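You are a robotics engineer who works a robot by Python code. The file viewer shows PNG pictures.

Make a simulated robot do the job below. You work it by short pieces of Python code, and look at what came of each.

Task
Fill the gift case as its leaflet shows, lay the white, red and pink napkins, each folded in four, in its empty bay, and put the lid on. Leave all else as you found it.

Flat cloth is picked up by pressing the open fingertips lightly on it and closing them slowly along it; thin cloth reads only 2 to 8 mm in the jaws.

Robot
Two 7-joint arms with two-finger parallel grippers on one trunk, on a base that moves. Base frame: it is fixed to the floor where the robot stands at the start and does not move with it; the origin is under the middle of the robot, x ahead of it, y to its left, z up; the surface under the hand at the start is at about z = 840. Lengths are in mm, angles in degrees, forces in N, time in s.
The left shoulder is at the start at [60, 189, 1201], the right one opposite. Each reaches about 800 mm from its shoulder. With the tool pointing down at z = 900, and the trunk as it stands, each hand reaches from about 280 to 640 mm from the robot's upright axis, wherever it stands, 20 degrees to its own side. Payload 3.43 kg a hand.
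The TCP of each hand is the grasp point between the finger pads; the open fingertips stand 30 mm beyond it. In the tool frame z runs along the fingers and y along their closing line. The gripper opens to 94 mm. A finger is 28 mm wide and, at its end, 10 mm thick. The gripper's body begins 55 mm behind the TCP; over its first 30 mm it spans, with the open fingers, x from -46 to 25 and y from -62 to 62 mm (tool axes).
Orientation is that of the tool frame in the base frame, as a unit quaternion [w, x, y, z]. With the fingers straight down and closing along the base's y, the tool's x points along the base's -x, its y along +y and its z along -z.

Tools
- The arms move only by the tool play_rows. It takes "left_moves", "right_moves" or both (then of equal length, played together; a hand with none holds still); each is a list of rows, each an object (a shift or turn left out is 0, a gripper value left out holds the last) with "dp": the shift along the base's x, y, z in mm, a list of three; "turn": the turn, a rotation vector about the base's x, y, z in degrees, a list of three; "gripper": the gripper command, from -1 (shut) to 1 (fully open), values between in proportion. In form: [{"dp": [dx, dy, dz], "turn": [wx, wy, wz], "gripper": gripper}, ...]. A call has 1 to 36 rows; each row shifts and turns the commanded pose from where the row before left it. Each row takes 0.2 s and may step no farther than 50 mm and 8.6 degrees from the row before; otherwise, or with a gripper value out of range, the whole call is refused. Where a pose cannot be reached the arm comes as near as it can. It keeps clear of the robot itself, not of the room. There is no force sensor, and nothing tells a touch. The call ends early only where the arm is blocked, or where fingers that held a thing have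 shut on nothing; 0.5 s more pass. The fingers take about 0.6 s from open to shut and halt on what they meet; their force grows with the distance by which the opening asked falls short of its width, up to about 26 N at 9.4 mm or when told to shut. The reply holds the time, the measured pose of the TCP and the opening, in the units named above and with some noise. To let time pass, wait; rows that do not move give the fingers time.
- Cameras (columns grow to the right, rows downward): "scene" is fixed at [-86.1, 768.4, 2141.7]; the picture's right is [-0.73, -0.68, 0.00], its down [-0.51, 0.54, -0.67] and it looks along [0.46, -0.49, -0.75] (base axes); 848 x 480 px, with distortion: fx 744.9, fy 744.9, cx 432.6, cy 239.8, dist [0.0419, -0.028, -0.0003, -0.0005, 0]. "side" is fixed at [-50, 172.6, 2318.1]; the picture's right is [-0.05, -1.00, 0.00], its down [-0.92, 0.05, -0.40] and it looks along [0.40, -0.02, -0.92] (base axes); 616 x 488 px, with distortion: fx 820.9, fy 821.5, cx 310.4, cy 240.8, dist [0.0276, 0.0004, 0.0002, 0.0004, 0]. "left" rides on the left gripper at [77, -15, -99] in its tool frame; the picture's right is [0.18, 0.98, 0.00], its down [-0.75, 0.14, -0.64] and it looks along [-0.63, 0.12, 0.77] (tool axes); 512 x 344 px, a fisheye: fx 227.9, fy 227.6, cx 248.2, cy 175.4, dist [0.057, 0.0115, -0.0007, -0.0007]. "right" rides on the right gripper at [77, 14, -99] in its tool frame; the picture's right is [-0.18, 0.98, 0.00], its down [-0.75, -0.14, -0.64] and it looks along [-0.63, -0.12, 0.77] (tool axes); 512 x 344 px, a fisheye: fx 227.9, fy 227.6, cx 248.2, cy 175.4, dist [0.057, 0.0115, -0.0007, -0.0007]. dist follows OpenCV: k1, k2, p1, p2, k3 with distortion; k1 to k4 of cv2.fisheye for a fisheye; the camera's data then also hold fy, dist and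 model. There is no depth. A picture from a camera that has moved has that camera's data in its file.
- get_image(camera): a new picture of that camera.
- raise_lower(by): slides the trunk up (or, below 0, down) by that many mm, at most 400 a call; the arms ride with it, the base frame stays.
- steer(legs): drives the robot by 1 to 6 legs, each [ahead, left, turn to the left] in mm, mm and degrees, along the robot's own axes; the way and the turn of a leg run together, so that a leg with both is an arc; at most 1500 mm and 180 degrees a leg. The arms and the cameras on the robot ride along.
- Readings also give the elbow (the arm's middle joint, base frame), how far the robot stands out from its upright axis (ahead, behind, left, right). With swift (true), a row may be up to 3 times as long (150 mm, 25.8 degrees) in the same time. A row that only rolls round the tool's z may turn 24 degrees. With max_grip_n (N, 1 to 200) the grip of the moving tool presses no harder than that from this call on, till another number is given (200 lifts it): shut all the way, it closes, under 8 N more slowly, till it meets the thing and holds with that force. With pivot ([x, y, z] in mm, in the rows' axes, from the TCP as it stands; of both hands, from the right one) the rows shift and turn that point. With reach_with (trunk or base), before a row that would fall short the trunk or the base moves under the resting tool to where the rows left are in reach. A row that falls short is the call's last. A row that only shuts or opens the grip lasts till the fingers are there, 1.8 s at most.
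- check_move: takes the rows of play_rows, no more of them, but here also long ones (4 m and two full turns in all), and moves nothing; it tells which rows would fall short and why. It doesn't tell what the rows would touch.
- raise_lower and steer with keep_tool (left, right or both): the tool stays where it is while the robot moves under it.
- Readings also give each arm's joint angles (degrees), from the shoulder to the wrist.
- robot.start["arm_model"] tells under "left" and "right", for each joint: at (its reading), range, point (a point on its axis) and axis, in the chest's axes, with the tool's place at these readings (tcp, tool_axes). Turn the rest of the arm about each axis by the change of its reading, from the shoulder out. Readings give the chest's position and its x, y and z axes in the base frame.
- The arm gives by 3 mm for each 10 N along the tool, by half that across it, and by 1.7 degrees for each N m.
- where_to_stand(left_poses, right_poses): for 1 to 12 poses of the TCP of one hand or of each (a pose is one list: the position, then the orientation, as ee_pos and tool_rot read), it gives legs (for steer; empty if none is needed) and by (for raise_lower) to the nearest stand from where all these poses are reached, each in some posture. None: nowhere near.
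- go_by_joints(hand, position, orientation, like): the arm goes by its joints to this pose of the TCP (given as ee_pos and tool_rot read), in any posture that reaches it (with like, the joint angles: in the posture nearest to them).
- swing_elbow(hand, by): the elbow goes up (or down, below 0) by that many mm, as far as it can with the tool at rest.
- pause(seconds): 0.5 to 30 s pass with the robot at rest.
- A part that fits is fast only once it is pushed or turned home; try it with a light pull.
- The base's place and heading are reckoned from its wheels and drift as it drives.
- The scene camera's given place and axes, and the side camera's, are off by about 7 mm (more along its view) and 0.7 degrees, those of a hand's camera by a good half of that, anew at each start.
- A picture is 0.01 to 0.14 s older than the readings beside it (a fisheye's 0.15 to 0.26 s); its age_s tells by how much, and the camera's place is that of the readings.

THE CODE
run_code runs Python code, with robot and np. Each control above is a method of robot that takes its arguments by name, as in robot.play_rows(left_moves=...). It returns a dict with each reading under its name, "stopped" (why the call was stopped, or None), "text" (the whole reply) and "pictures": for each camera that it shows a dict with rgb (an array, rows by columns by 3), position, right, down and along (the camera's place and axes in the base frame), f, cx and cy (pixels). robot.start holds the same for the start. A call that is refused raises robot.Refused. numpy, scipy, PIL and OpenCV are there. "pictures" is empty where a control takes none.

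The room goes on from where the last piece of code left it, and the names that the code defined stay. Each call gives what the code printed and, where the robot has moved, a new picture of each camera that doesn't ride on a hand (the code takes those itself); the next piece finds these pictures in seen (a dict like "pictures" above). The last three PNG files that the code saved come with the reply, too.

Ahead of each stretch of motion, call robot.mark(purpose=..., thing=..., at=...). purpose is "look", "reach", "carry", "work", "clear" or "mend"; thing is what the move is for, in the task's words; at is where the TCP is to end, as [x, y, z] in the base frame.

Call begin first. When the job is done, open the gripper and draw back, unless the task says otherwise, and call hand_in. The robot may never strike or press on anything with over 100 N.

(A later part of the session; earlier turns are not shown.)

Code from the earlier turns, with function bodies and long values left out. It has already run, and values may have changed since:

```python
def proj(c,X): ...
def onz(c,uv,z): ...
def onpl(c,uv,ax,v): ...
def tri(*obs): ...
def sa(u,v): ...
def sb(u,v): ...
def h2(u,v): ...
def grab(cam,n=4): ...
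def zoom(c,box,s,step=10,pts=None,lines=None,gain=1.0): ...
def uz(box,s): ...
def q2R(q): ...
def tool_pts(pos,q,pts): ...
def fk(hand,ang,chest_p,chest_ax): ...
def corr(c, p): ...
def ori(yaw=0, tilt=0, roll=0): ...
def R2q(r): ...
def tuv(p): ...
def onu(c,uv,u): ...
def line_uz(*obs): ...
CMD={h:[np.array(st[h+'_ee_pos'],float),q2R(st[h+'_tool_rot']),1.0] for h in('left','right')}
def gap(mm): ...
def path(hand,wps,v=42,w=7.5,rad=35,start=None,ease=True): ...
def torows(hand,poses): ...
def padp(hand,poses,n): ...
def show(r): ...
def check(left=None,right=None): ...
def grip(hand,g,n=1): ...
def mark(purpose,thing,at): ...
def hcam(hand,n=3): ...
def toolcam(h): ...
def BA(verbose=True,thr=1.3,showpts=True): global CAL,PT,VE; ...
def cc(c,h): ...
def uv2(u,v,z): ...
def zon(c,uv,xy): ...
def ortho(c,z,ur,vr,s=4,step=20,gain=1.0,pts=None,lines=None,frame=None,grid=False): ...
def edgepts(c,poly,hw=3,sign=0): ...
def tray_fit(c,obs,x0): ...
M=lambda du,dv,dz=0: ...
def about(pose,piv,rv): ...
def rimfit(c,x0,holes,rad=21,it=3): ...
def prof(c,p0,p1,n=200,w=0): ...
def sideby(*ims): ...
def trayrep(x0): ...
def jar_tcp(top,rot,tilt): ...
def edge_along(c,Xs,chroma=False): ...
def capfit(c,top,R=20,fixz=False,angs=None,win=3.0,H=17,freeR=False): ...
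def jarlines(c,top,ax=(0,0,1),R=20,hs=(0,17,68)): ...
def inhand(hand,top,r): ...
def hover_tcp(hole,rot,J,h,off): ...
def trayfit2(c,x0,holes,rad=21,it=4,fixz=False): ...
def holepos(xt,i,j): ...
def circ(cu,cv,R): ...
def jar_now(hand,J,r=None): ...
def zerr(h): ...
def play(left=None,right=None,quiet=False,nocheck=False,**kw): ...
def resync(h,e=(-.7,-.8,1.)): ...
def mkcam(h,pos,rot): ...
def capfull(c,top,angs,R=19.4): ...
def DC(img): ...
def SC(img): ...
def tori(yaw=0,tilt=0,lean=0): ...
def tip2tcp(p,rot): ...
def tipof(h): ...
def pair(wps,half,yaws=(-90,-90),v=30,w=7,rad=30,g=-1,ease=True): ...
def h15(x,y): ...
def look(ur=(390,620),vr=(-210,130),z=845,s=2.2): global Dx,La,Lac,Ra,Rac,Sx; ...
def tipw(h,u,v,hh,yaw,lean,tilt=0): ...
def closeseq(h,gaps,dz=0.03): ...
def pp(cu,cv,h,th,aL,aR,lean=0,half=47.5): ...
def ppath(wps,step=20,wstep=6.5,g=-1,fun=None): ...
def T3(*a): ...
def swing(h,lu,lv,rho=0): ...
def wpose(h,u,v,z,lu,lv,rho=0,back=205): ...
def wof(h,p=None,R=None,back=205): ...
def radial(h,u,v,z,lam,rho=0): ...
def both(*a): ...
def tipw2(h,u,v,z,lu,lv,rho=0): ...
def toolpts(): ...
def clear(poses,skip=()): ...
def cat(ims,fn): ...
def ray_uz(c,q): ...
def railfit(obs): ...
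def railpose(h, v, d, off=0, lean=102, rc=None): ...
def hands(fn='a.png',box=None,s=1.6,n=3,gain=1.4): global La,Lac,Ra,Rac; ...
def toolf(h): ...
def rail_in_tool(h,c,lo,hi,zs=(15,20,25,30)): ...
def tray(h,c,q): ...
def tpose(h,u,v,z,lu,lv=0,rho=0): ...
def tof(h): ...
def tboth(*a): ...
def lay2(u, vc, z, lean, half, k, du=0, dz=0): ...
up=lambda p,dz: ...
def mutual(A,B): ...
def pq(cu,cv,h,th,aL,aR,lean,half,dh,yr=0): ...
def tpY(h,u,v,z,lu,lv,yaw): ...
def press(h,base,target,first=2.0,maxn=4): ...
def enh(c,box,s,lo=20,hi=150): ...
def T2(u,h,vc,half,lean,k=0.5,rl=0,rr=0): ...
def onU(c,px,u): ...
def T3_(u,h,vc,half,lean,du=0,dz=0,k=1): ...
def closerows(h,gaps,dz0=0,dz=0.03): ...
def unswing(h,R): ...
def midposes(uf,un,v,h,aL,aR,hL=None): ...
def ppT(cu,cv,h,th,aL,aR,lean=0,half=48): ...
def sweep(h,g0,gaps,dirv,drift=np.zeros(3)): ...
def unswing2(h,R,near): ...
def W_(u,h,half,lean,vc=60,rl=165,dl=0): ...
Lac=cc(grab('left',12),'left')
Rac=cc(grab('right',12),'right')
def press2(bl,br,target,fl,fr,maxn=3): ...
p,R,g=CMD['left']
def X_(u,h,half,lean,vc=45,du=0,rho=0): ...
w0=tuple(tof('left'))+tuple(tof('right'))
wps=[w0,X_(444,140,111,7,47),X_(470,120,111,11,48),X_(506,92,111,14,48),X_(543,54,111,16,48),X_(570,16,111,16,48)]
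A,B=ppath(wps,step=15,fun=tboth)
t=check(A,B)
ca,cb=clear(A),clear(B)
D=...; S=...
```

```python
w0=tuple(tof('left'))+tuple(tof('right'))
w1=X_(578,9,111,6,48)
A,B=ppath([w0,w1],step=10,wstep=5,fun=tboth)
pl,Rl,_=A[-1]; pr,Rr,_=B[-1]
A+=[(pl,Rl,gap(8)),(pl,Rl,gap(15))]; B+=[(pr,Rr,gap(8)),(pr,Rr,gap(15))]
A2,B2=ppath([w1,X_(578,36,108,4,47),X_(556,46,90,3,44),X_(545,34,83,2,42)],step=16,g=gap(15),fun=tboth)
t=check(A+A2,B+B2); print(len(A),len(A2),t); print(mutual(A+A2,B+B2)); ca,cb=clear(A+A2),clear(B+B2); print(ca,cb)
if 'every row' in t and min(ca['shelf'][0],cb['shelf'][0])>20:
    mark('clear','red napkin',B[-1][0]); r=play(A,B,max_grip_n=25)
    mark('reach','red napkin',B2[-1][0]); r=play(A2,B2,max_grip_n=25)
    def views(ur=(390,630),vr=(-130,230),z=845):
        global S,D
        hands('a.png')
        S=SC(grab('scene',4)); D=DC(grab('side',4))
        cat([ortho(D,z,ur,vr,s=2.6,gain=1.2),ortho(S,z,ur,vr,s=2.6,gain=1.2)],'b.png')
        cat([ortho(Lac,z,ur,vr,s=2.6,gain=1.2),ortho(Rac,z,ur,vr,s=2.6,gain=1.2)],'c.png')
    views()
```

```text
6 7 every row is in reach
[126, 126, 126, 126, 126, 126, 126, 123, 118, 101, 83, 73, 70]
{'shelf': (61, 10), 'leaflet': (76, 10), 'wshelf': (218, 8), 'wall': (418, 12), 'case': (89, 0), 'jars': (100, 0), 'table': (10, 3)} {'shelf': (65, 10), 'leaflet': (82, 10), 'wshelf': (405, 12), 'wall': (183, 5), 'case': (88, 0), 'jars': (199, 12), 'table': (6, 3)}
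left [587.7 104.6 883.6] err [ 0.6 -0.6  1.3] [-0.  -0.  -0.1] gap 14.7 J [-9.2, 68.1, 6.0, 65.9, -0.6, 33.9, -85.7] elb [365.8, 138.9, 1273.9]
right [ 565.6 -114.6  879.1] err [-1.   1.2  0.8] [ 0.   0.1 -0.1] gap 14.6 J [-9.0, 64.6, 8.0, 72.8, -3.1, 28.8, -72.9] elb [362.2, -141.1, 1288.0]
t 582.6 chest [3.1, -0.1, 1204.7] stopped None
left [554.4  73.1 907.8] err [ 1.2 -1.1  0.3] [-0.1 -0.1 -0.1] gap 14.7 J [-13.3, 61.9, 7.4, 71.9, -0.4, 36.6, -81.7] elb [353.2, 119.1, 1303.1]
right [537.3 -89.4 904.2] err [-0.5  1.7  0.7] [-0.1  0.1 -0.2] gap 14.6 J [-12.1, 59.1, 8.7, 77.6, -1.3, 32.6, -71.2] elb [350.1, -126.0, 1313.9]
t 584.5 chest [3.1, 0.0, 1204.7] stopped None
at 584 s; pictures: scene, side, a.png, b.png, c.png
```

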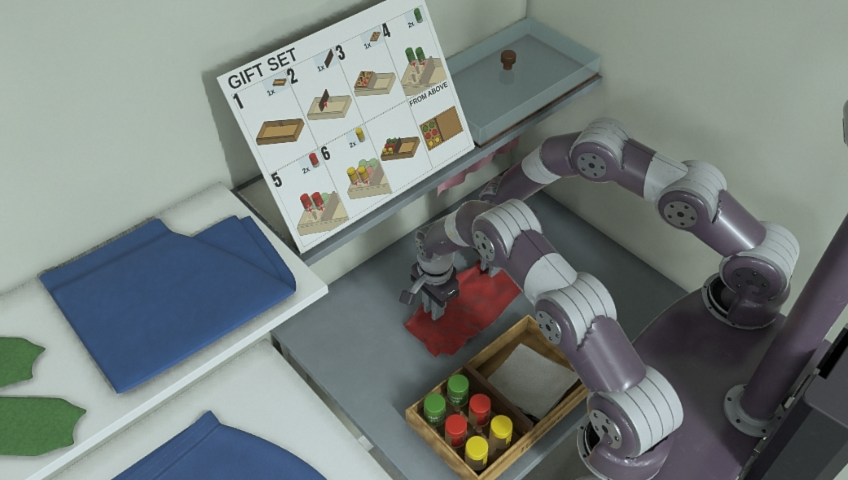

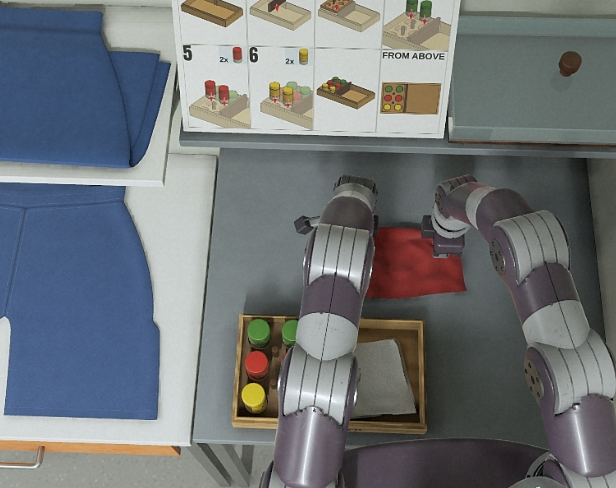

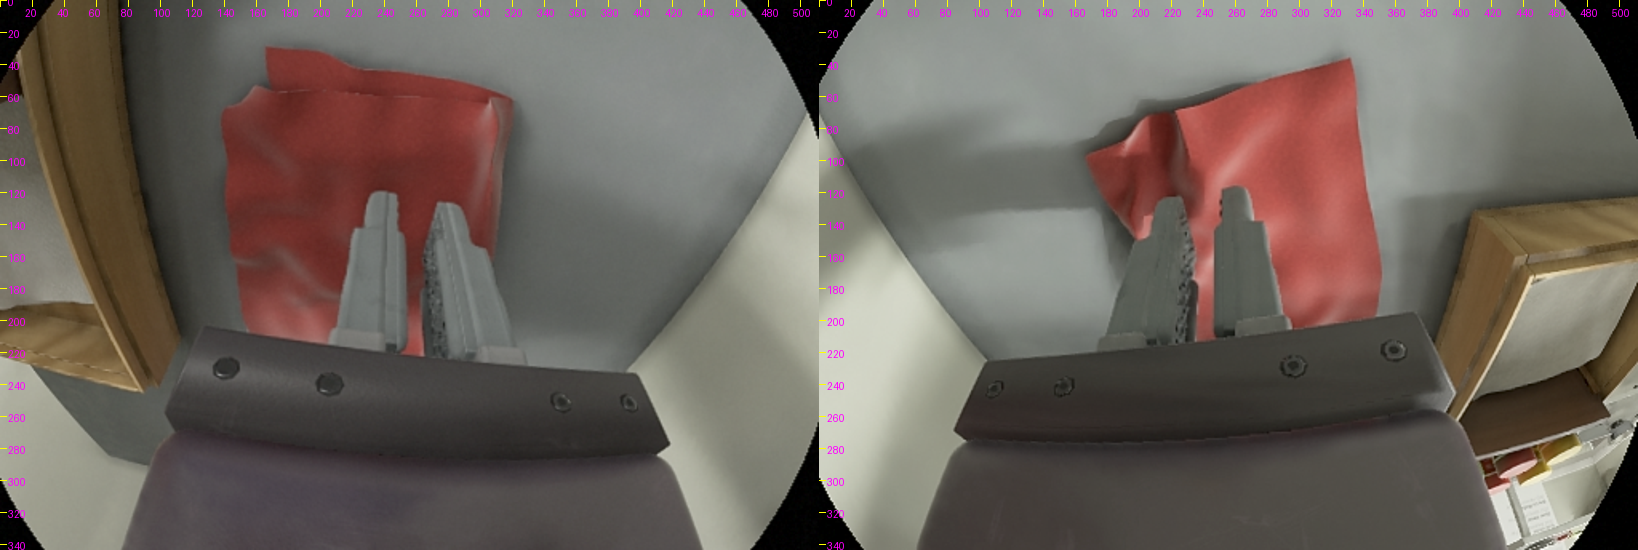

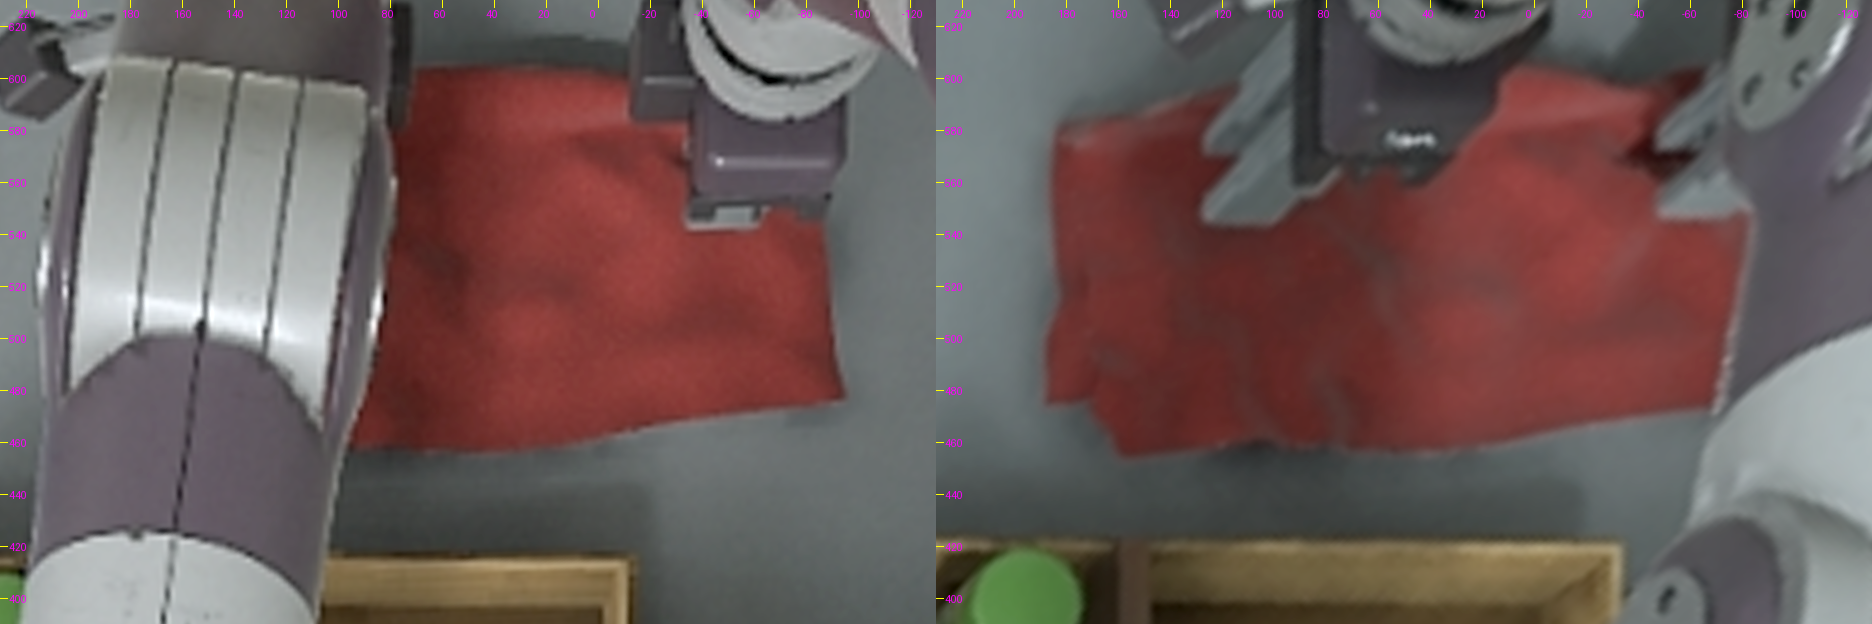

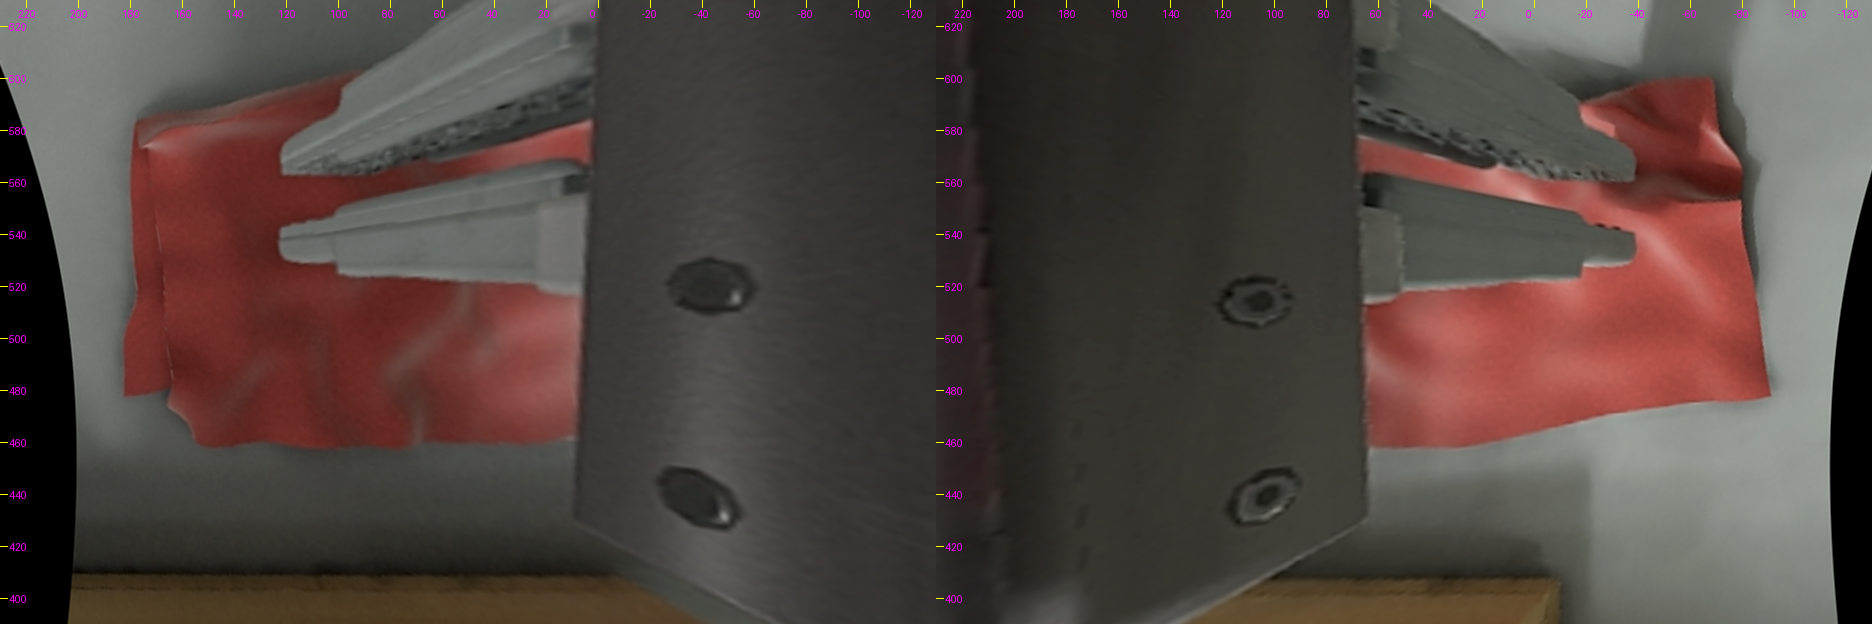

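```python
w0=tuple(tof('left'))+tuple(tof('right'))
A,B=ppath([w0,(532,112,864,1,-2,0, 534,-26,860,1,2,0),(530,108,849,0,-2,0, 532,-22,844.5,0,2,0)],step=14,g=gap(15),fun=tboth)
t=check(A,B); print(len(A),t); print(mutual(A,B)); ca,cb=clear(A),clear(B); print(ca,cb)
if 'every row' in t and min(mutual(A,B))>25:
    mark('work','red napkin',B[-1][0]); r=play(A,B,max_grip_n=25)
    bl,br=zerr('left'),zerr('right'); print(bl,br)
    press2(min(bl,0.9),min(br,0.8),0.8,5.0,5.0)
    views()
```

```text
5 every row is in reach
[66, 58, 50, 45, 44]
{'shelf': (76, 0), 'leaflet': (91, 0), 'wshelf': (246, 0), 'wall': (406, 4), 'case': (73, 4), 'jars': (90, 4), 'table': (9, 4)} {'shelf': (80, 0), 'leaflet': (95, 0), 'wshelf': (402, 2), 'wall': (207, 0), 'case': (74, 4), 'jars': (177, 4), 'table': (4, 4)}
left [538.7  58.8 880.3] err [ 0.9 -0.8  1.3] [-0.1  0.1 -0.1] gap 14.7 J [-14.4, 64.7, 8.5, 70.9, 3.5, 35.5, -83.8] elb [356.1, 113.0, 1286.0]
right [527.  -70.4 874.4] err [-0.6  1.7 -0.1] [-0.2  0.1 -0.3] gap 14.6 J [-13.5, 63.2, 9.4, 75.1, 3.3, 31.7, -73.7] elb [354.9, -117.8, 1291.0]
t 585.9 chest [2.9, 0.0, 1204.7] stopped None
1.3182751894271405 -0.08172481057295045
left 844.0 over -0.18
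right 839.5 over 1.3
left 842.2 over 1.22
right 839.5 over 0.7
at 587 s; pictures: scene, side, a.png, b.png, c.png
```

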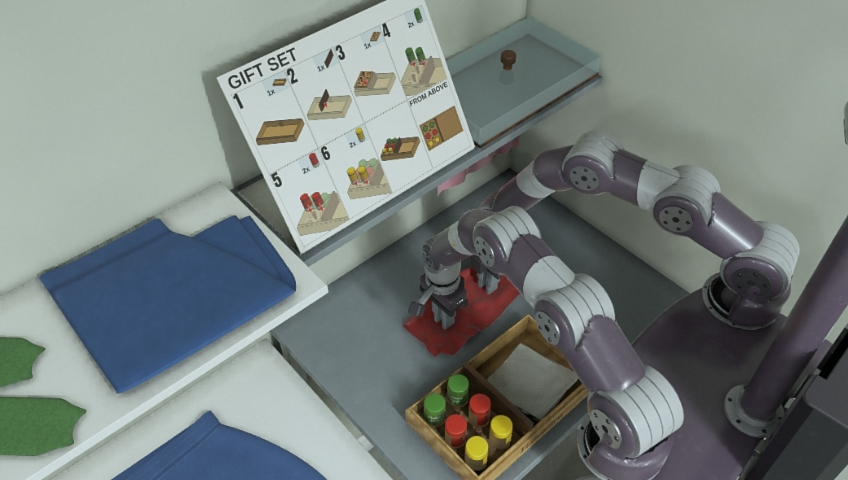

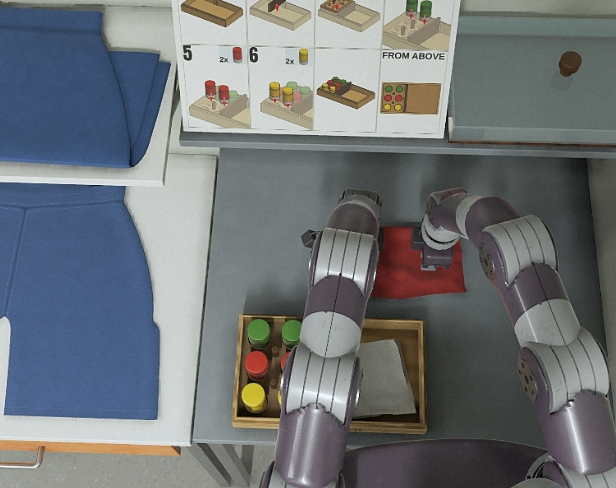

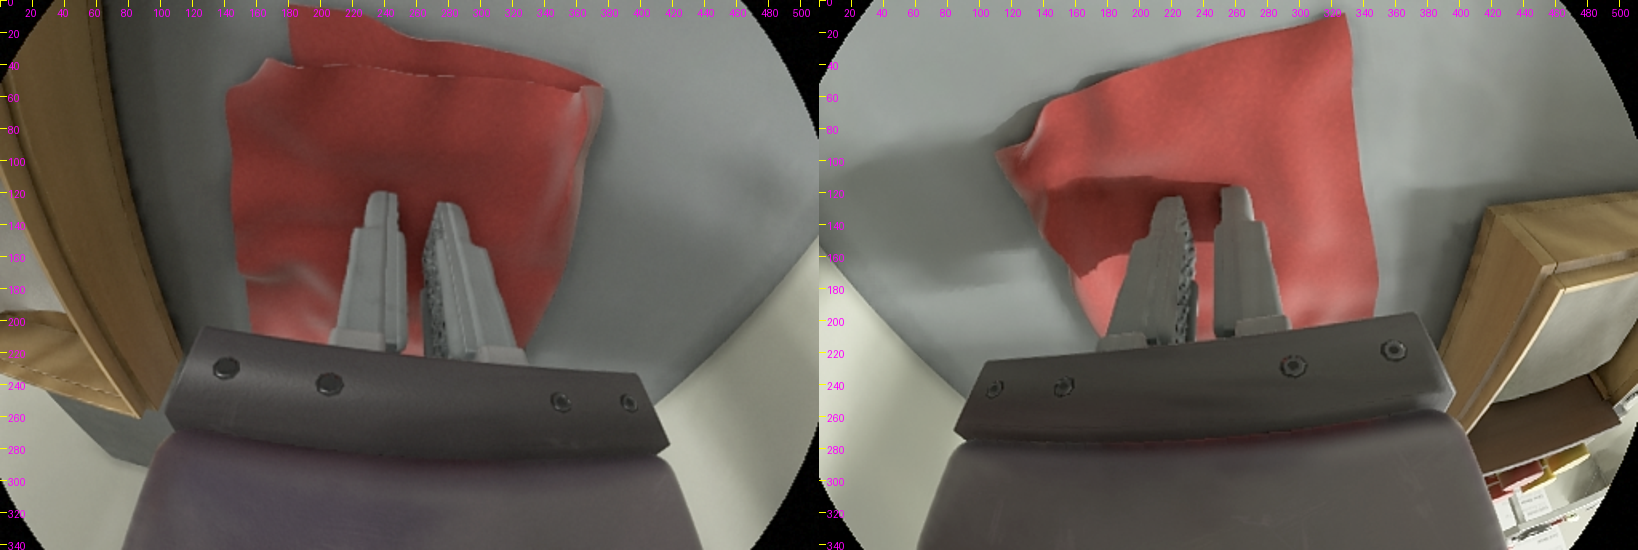

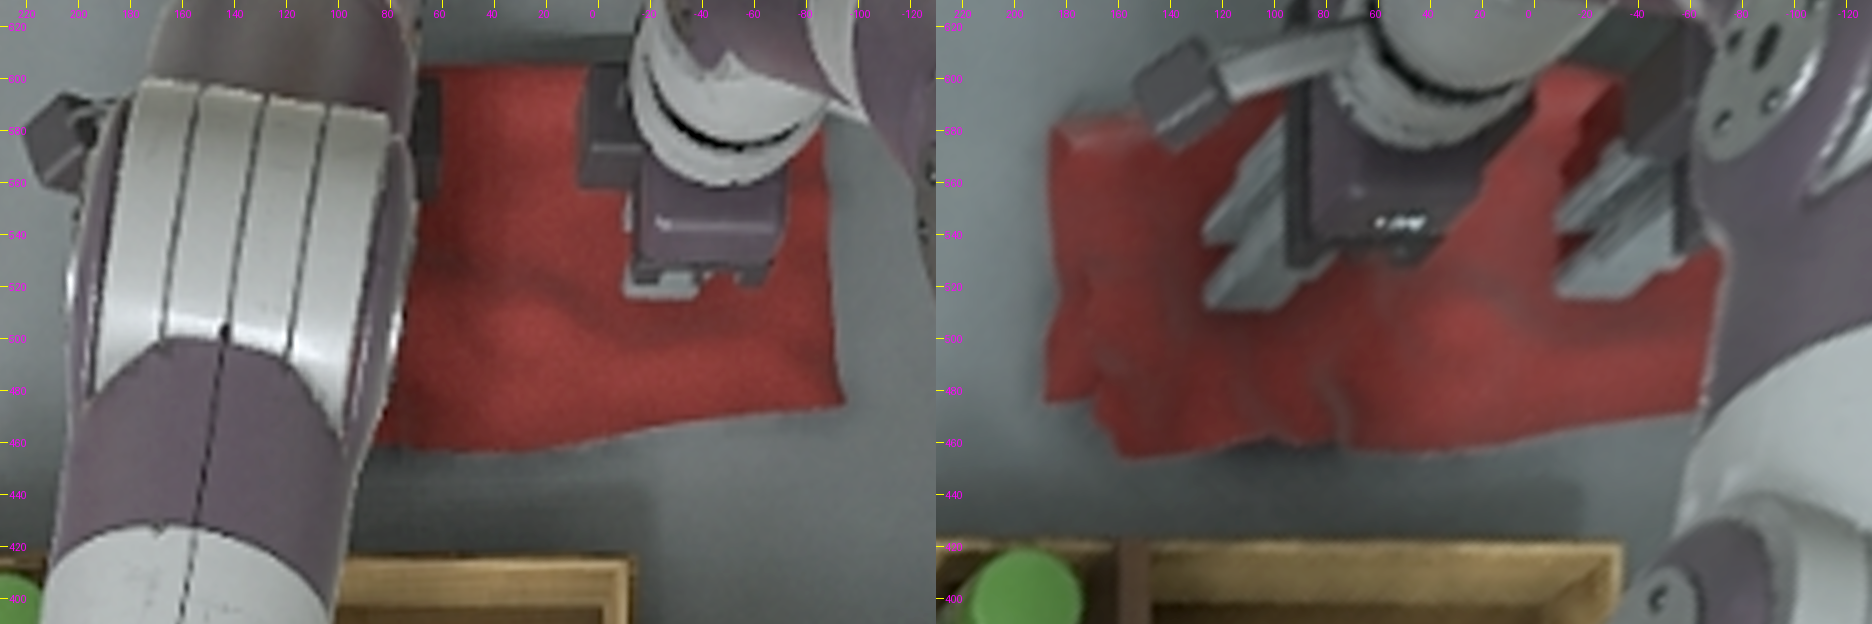

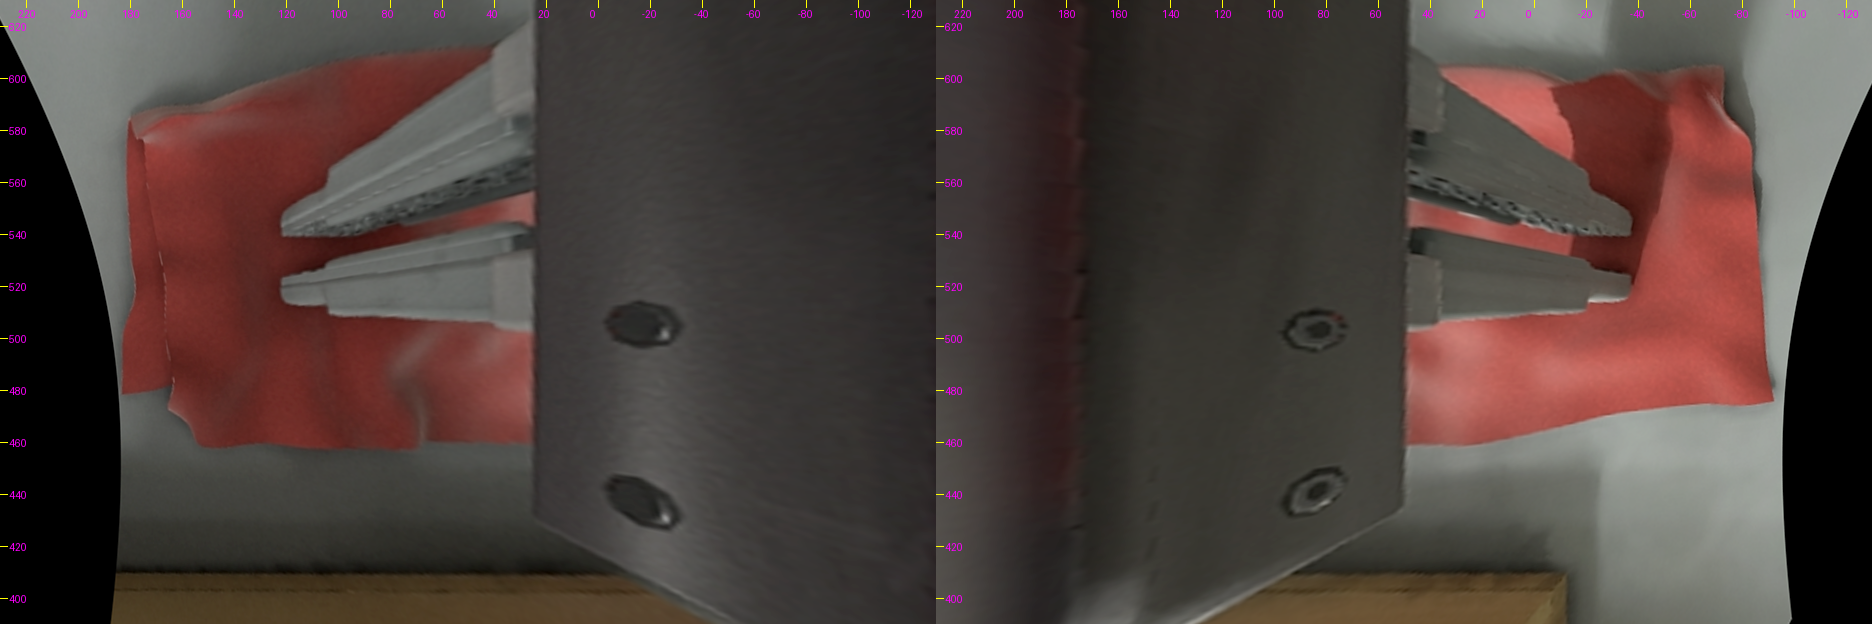

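```python
pl,Rl,gl=CMD['left']; pr,Rr,gr=CMD['right']
n=6
A=[(pl+M(26*(i+1)/n,8*(i+1)/n,0.6),Rl,gl) for i in range(n)]
B=[(pr+M(19*(i+1)/n,8*(i+1)/n,-0.2),Rr,gr) for i in range(n)]
mark('work','red napkin',B[-1][0]); r=play(A,B,max_grip_n=25)
views()
```

```text
left [565.2  63.8 874.8] err [ 0.8 -1.4  2. ] [-0.  -0.  -0.1] gap 14.7 J [-13.2, 70.8, 5.3, 62.5, 3.1, 41.0, -84.6] elb [364.0, 118.0, 1262.1]
right [546.8 -64.3 870.1] err [-0.5  1.6  0.8] [-0.2  0.1 -0.3] gap 14.6 J [-13.7, 67.8, 7.0, 68.7, 3.0, 35.9, -73.2] elb [360.1, -116.2, 1273.1]
t 588.8 chest [2.7, -0.1, 1204.7] stopped None
at 589 s; pictures: scene, side, a.png, b.png, c.png
```

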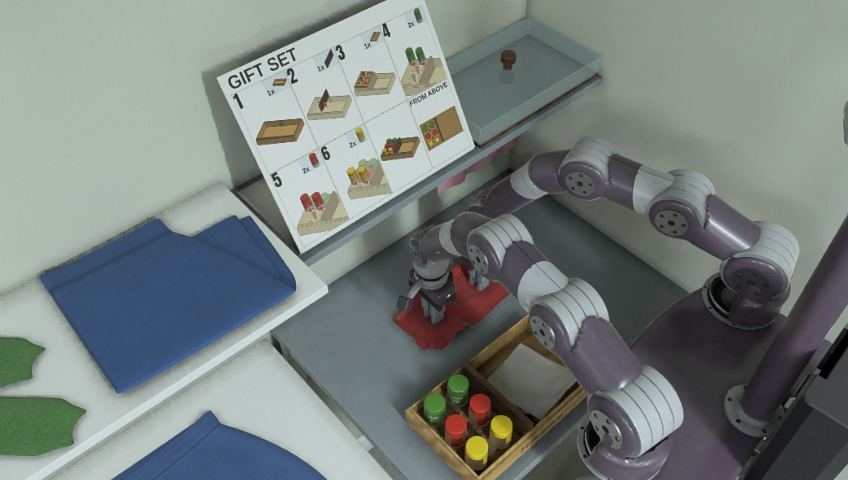

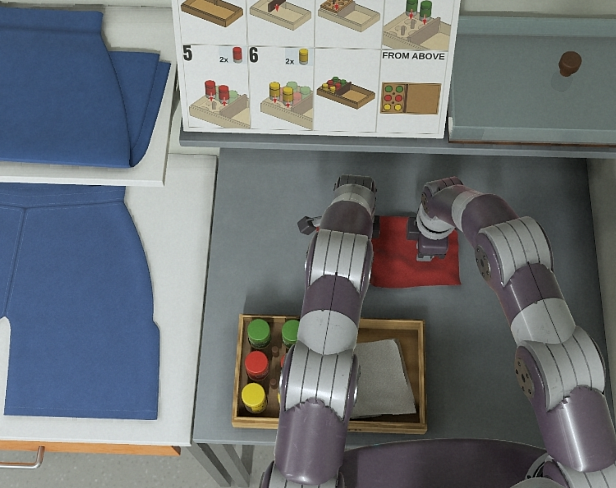

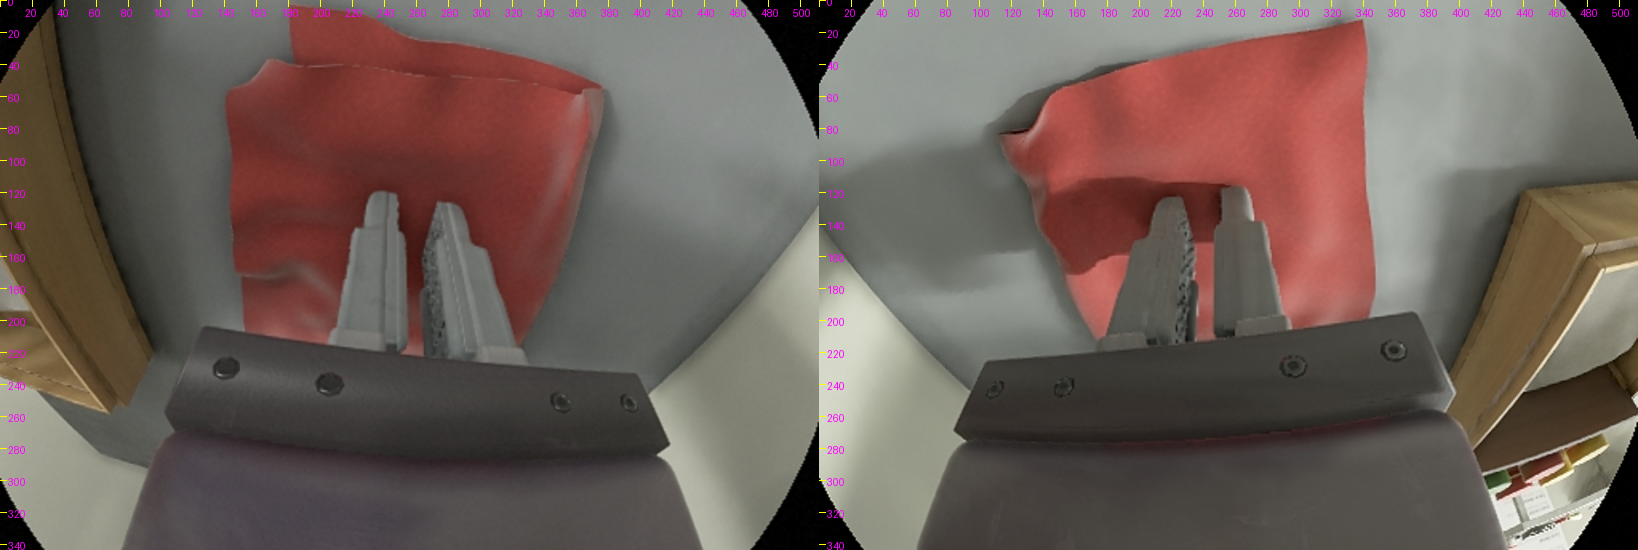

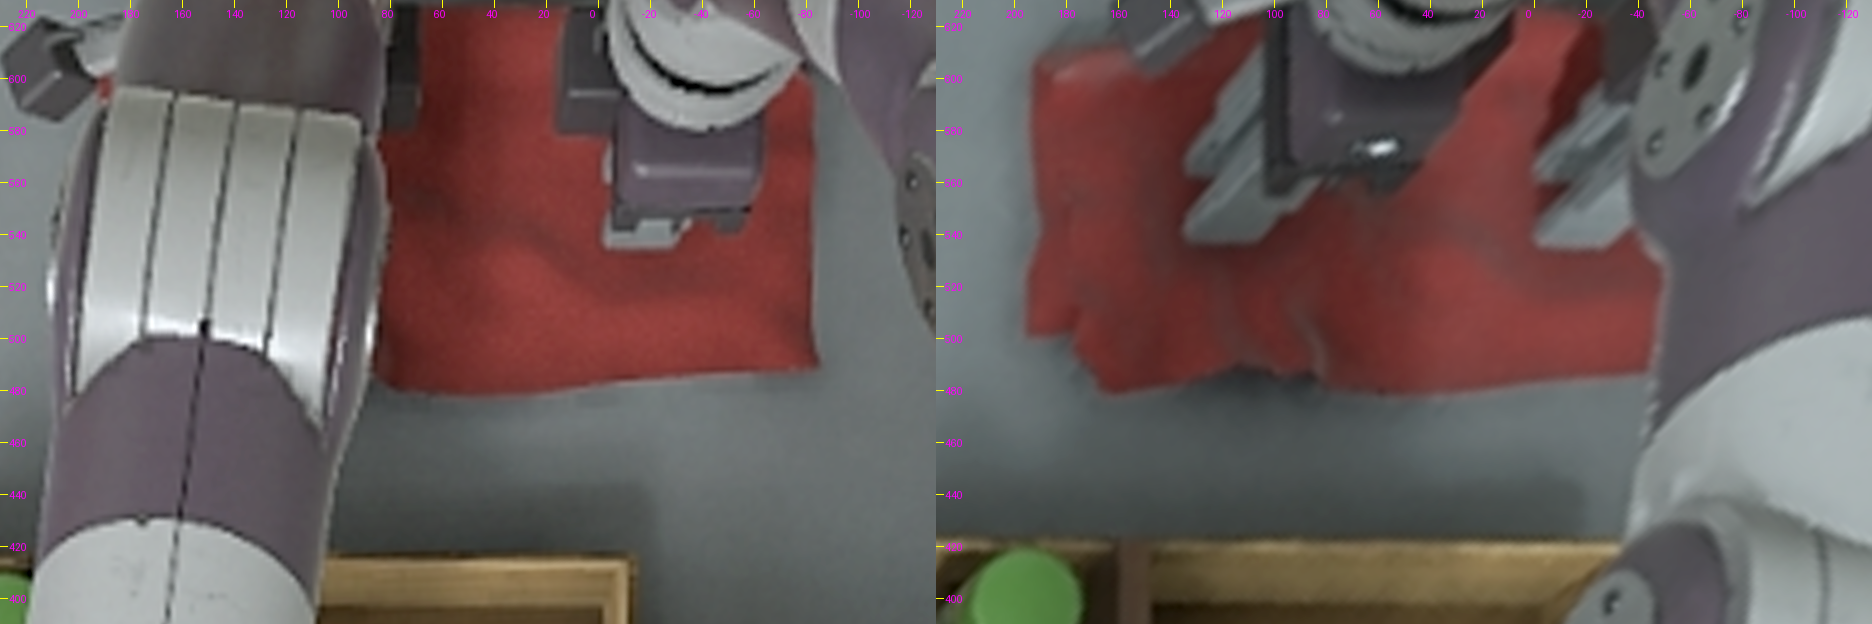

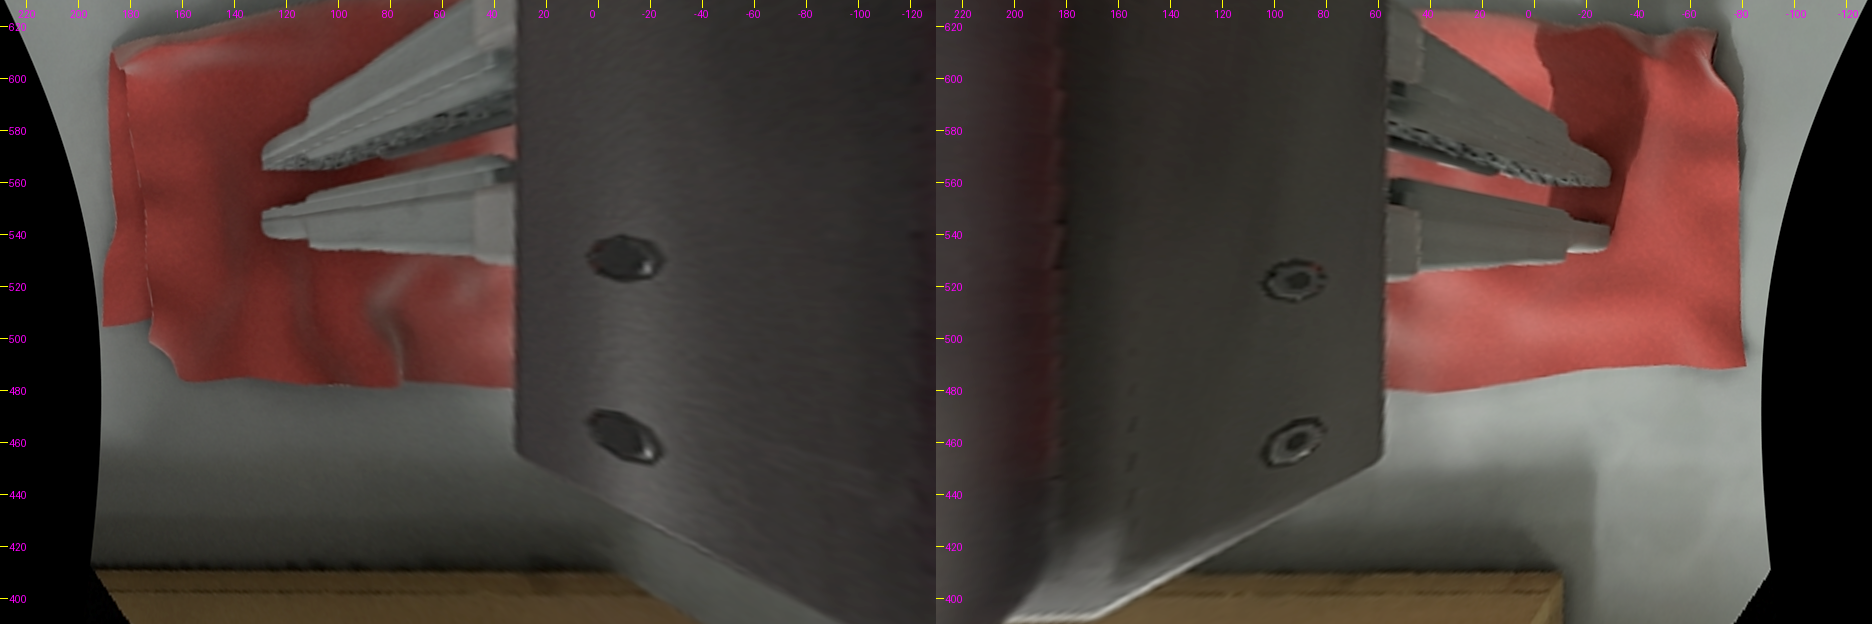

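```python
w0=tuple(tof('left'))+tuple(tof('right'))
l0=tof('left'); r0=tof('right')
wps=[w0,(l0[0],l0[1]+4,868,0,-2,-3, r0[0]-2,r0[1],864,0,2,-3),(566,160,893,3,-2,-25, 520,15,885,1,1,-40),(580,200,898,5,0,-50, 488,52,868,0,0,-90)]
A,B=ppath(wps,step=18,wstep=7.6,fun=tboth)
n=len(A); A=[(p,R,gap(15+20*min(1,max(0,(i-2)/6)))) for i,(p,R,g) in enumerate(A)]; B=[(p,R,gap(15+14*min(1,max(0,(i-2)/6)))) for i,(p,R,g) in enumerate(B)]
t=check(A,B); print(len(A),t); print(mutual(A,B)); ca,cb=clear(A),clear(B); print(ca,cb)
if 'every row' in t and min(mutual(A,B))>25 and min(ca['shelf'][0],cb['shelf'][0])>20:
    mark('mend','red napkin',B[-1][0]); r=play(A,B,max_grip_n=25)
    views(ur=(420,660))
```

```text
16 every row is in reach
[44, 47, 50, 51, 53, 54, 55, 51, 47, 45, 44, 45, 48, 49, 44, 43]
{'shelf': (52, 15), 'leaflet': (67, 15), 'wshelf': (170, 15), 'wall': (414, 0), 'case': (96, 0), 'jars': (111, 0), 'table': (9, 0)} {'shelf': (67, 7), 'leaflet': (82, 7), 'wshelf': (317, 15), 'wall': (225, 2), 'case': (67, 14), 'jars': (104, 15), 'table': (5, 0)}
left [594.  145.7 928.1] err [ 0.6 -0.1  0.2] [-0.3 -0.   0.2] gap 34.7 J [-4.6, 62.4, 6.4, 66.9, 0.3, 39.1, -140.6] elb [359.9, 165.1, 1304.1]
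right [490.5   8.7 898.9] err [-0.2  2.   0.9] [-0.1  0.  -0.1] gap 28.6 J [-24.8, 58.0, 11.1, 78.1, -0.2, 32.8, 30.4] elb [328.0, -65.2, 1314.2]
t 592.5 chest [3.1, 0.7, 1204.8] stopped None
at 592 s; pictures: scene, side, a.png, b.png, c.png
```

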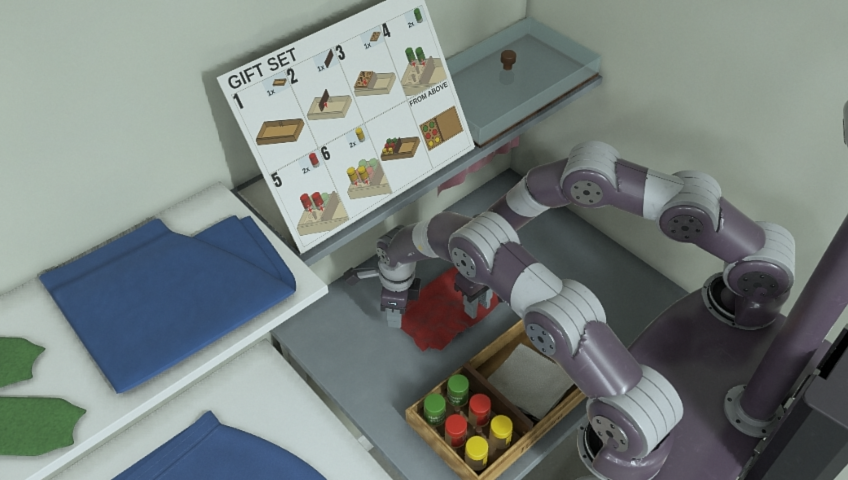

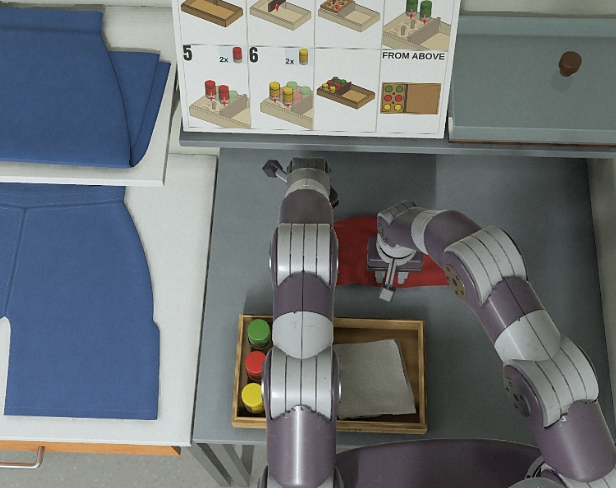

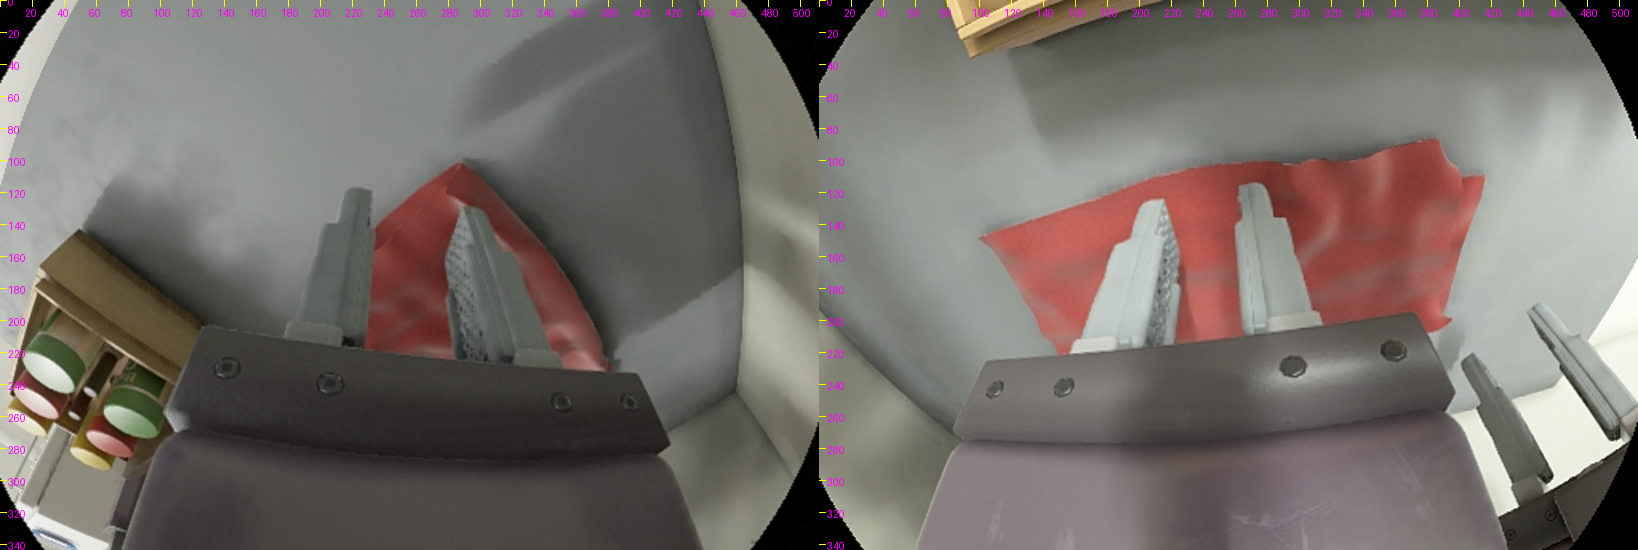

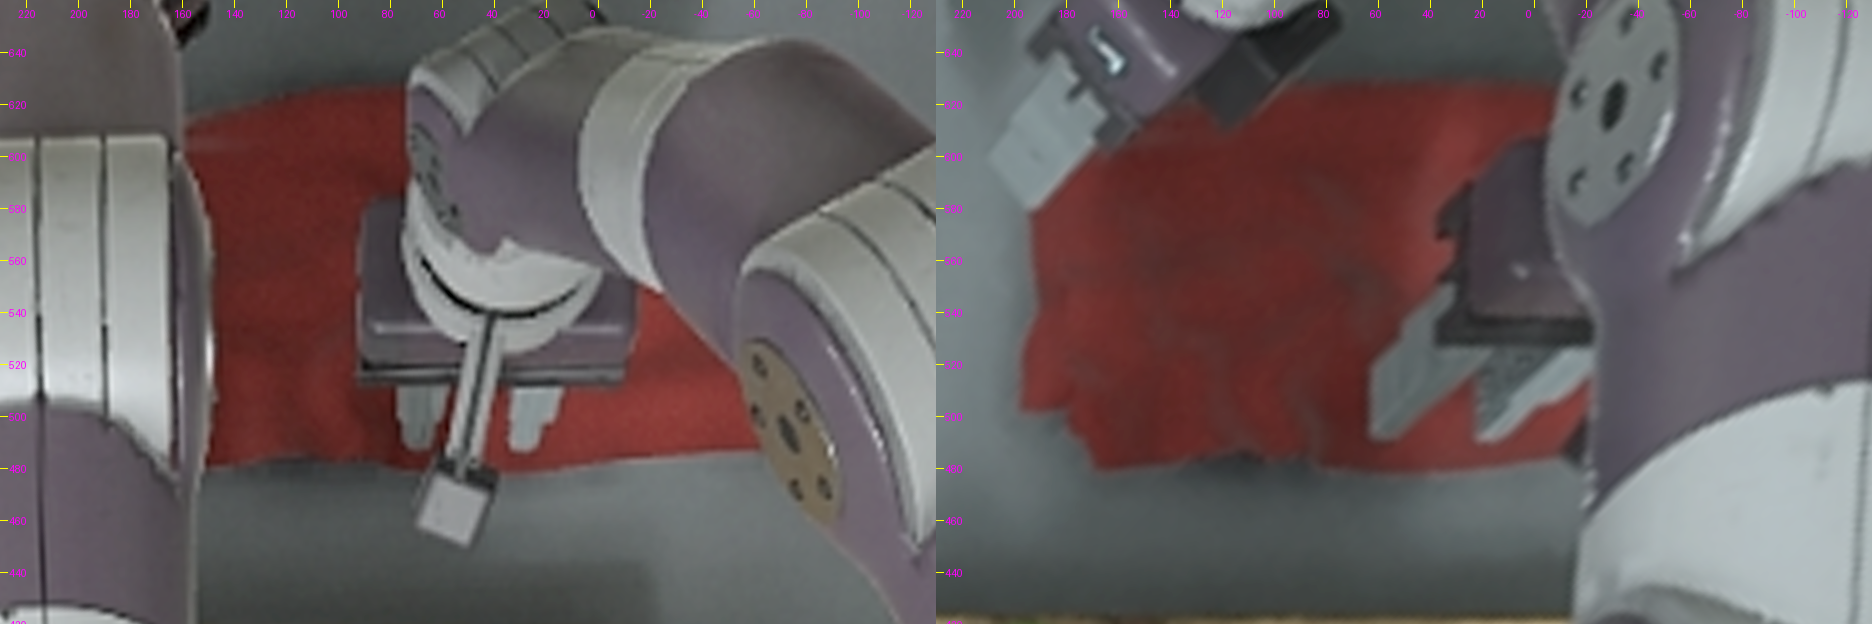

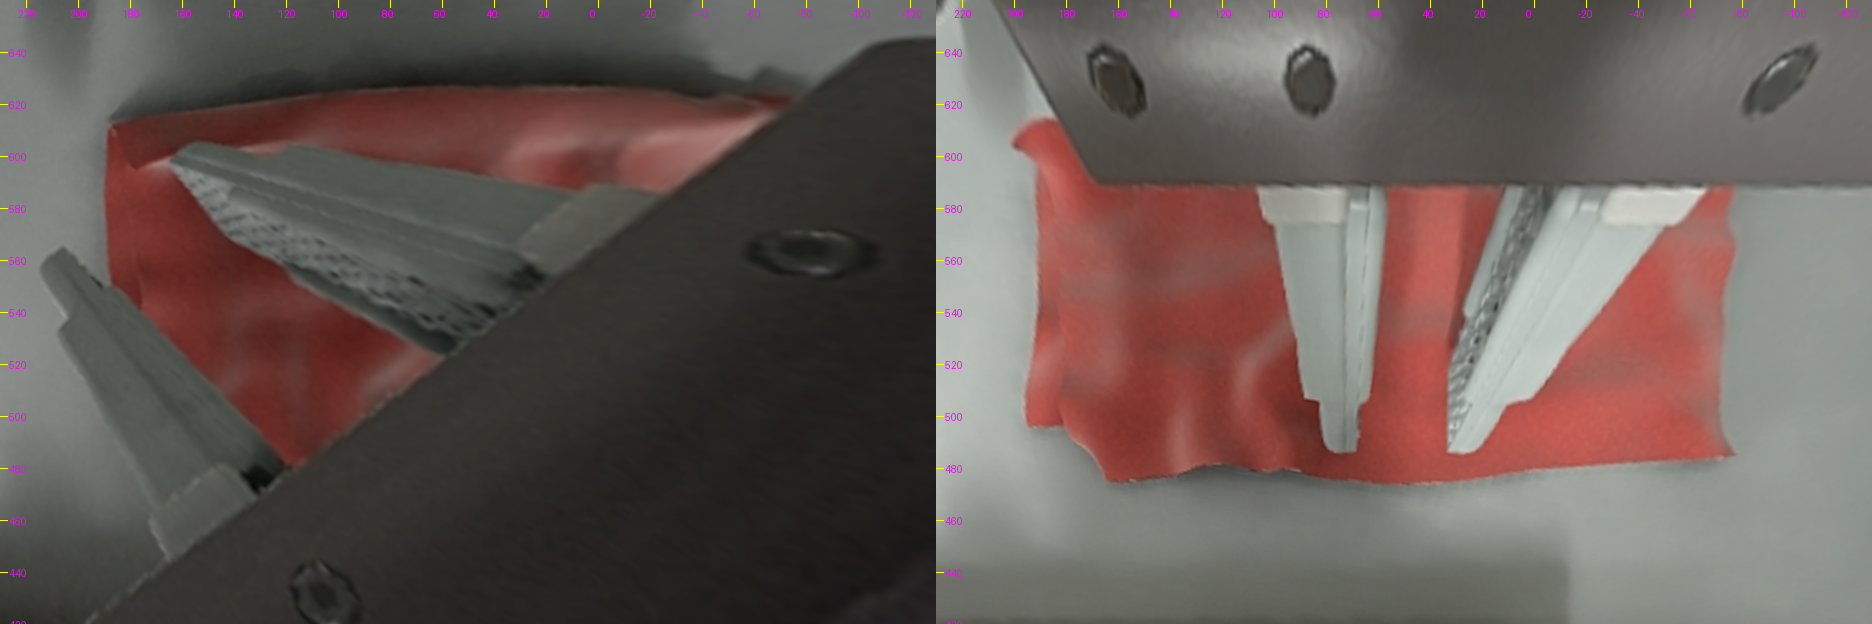

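```python
B=path('right',[tpose('right',484,50,842,0,0,-90)+(gap(29),)],v=14)
mark('reach','red napkin',B[-1][0])
r=play(None,B,max_grip_n=25); b=zerr('right'); print(b)
press('right',min(b,0.8),1.0,first=4.2,maxn=3)
r=play(None,closerows('right',[25,20,15,10,-1],dz0=0),max_grip_n=25)
hands('a.png'); print(tof('right'))
```

```text
left [594.1 145.9 928. ] err [0.7 0.1 0.1] [-0.2 -0.  -0.1] gap 34.7 J [-4.6, 62.5, 6.4, 66.9, 0.4, 39.2, -141.2] elb [359.9, 165.1, 1304.1]
right [486.1   6.2 872.5] err [-0.4  1.1  0.5] [-0.1  0.   0. ] gap 28.6 J [-24.7, 60.8, 12.2, 76.9, -0.2, 30.0, 30.3] elb [333.2, -63.0, 1296.1]
t 593.7 chest [3.1, 0.7, 1204.8] stopped None
0.5
right cmd 867.8 rep 869.3 over 1.0
left [594.2 145.7 928.2] err [ 0.8 -0.1  0.3] [-0.2 -0.  -0.1] gap 34.7 J [-4.6, 62.6, 6.3, 66.7, 0.4, 39.3, -141.2] elb [361.0, 164.8, 1303.1]
right [486.7   6.9 869.5] err [0.2 1.8 1.8] [0.  0.1 0.1] gap 1.9 J [-24.7, 61.4, 12.1, 76.3, -0.1, 30.0, 30.0] elb [333.9, -62.8, 1293.0]
t 600.7 chest [2.8, 0.7, 1204.8] stopped None
[484.   50.  837.7   0.    0.  -90. ]
at 601 s; pictures: scene, side, a.png
```

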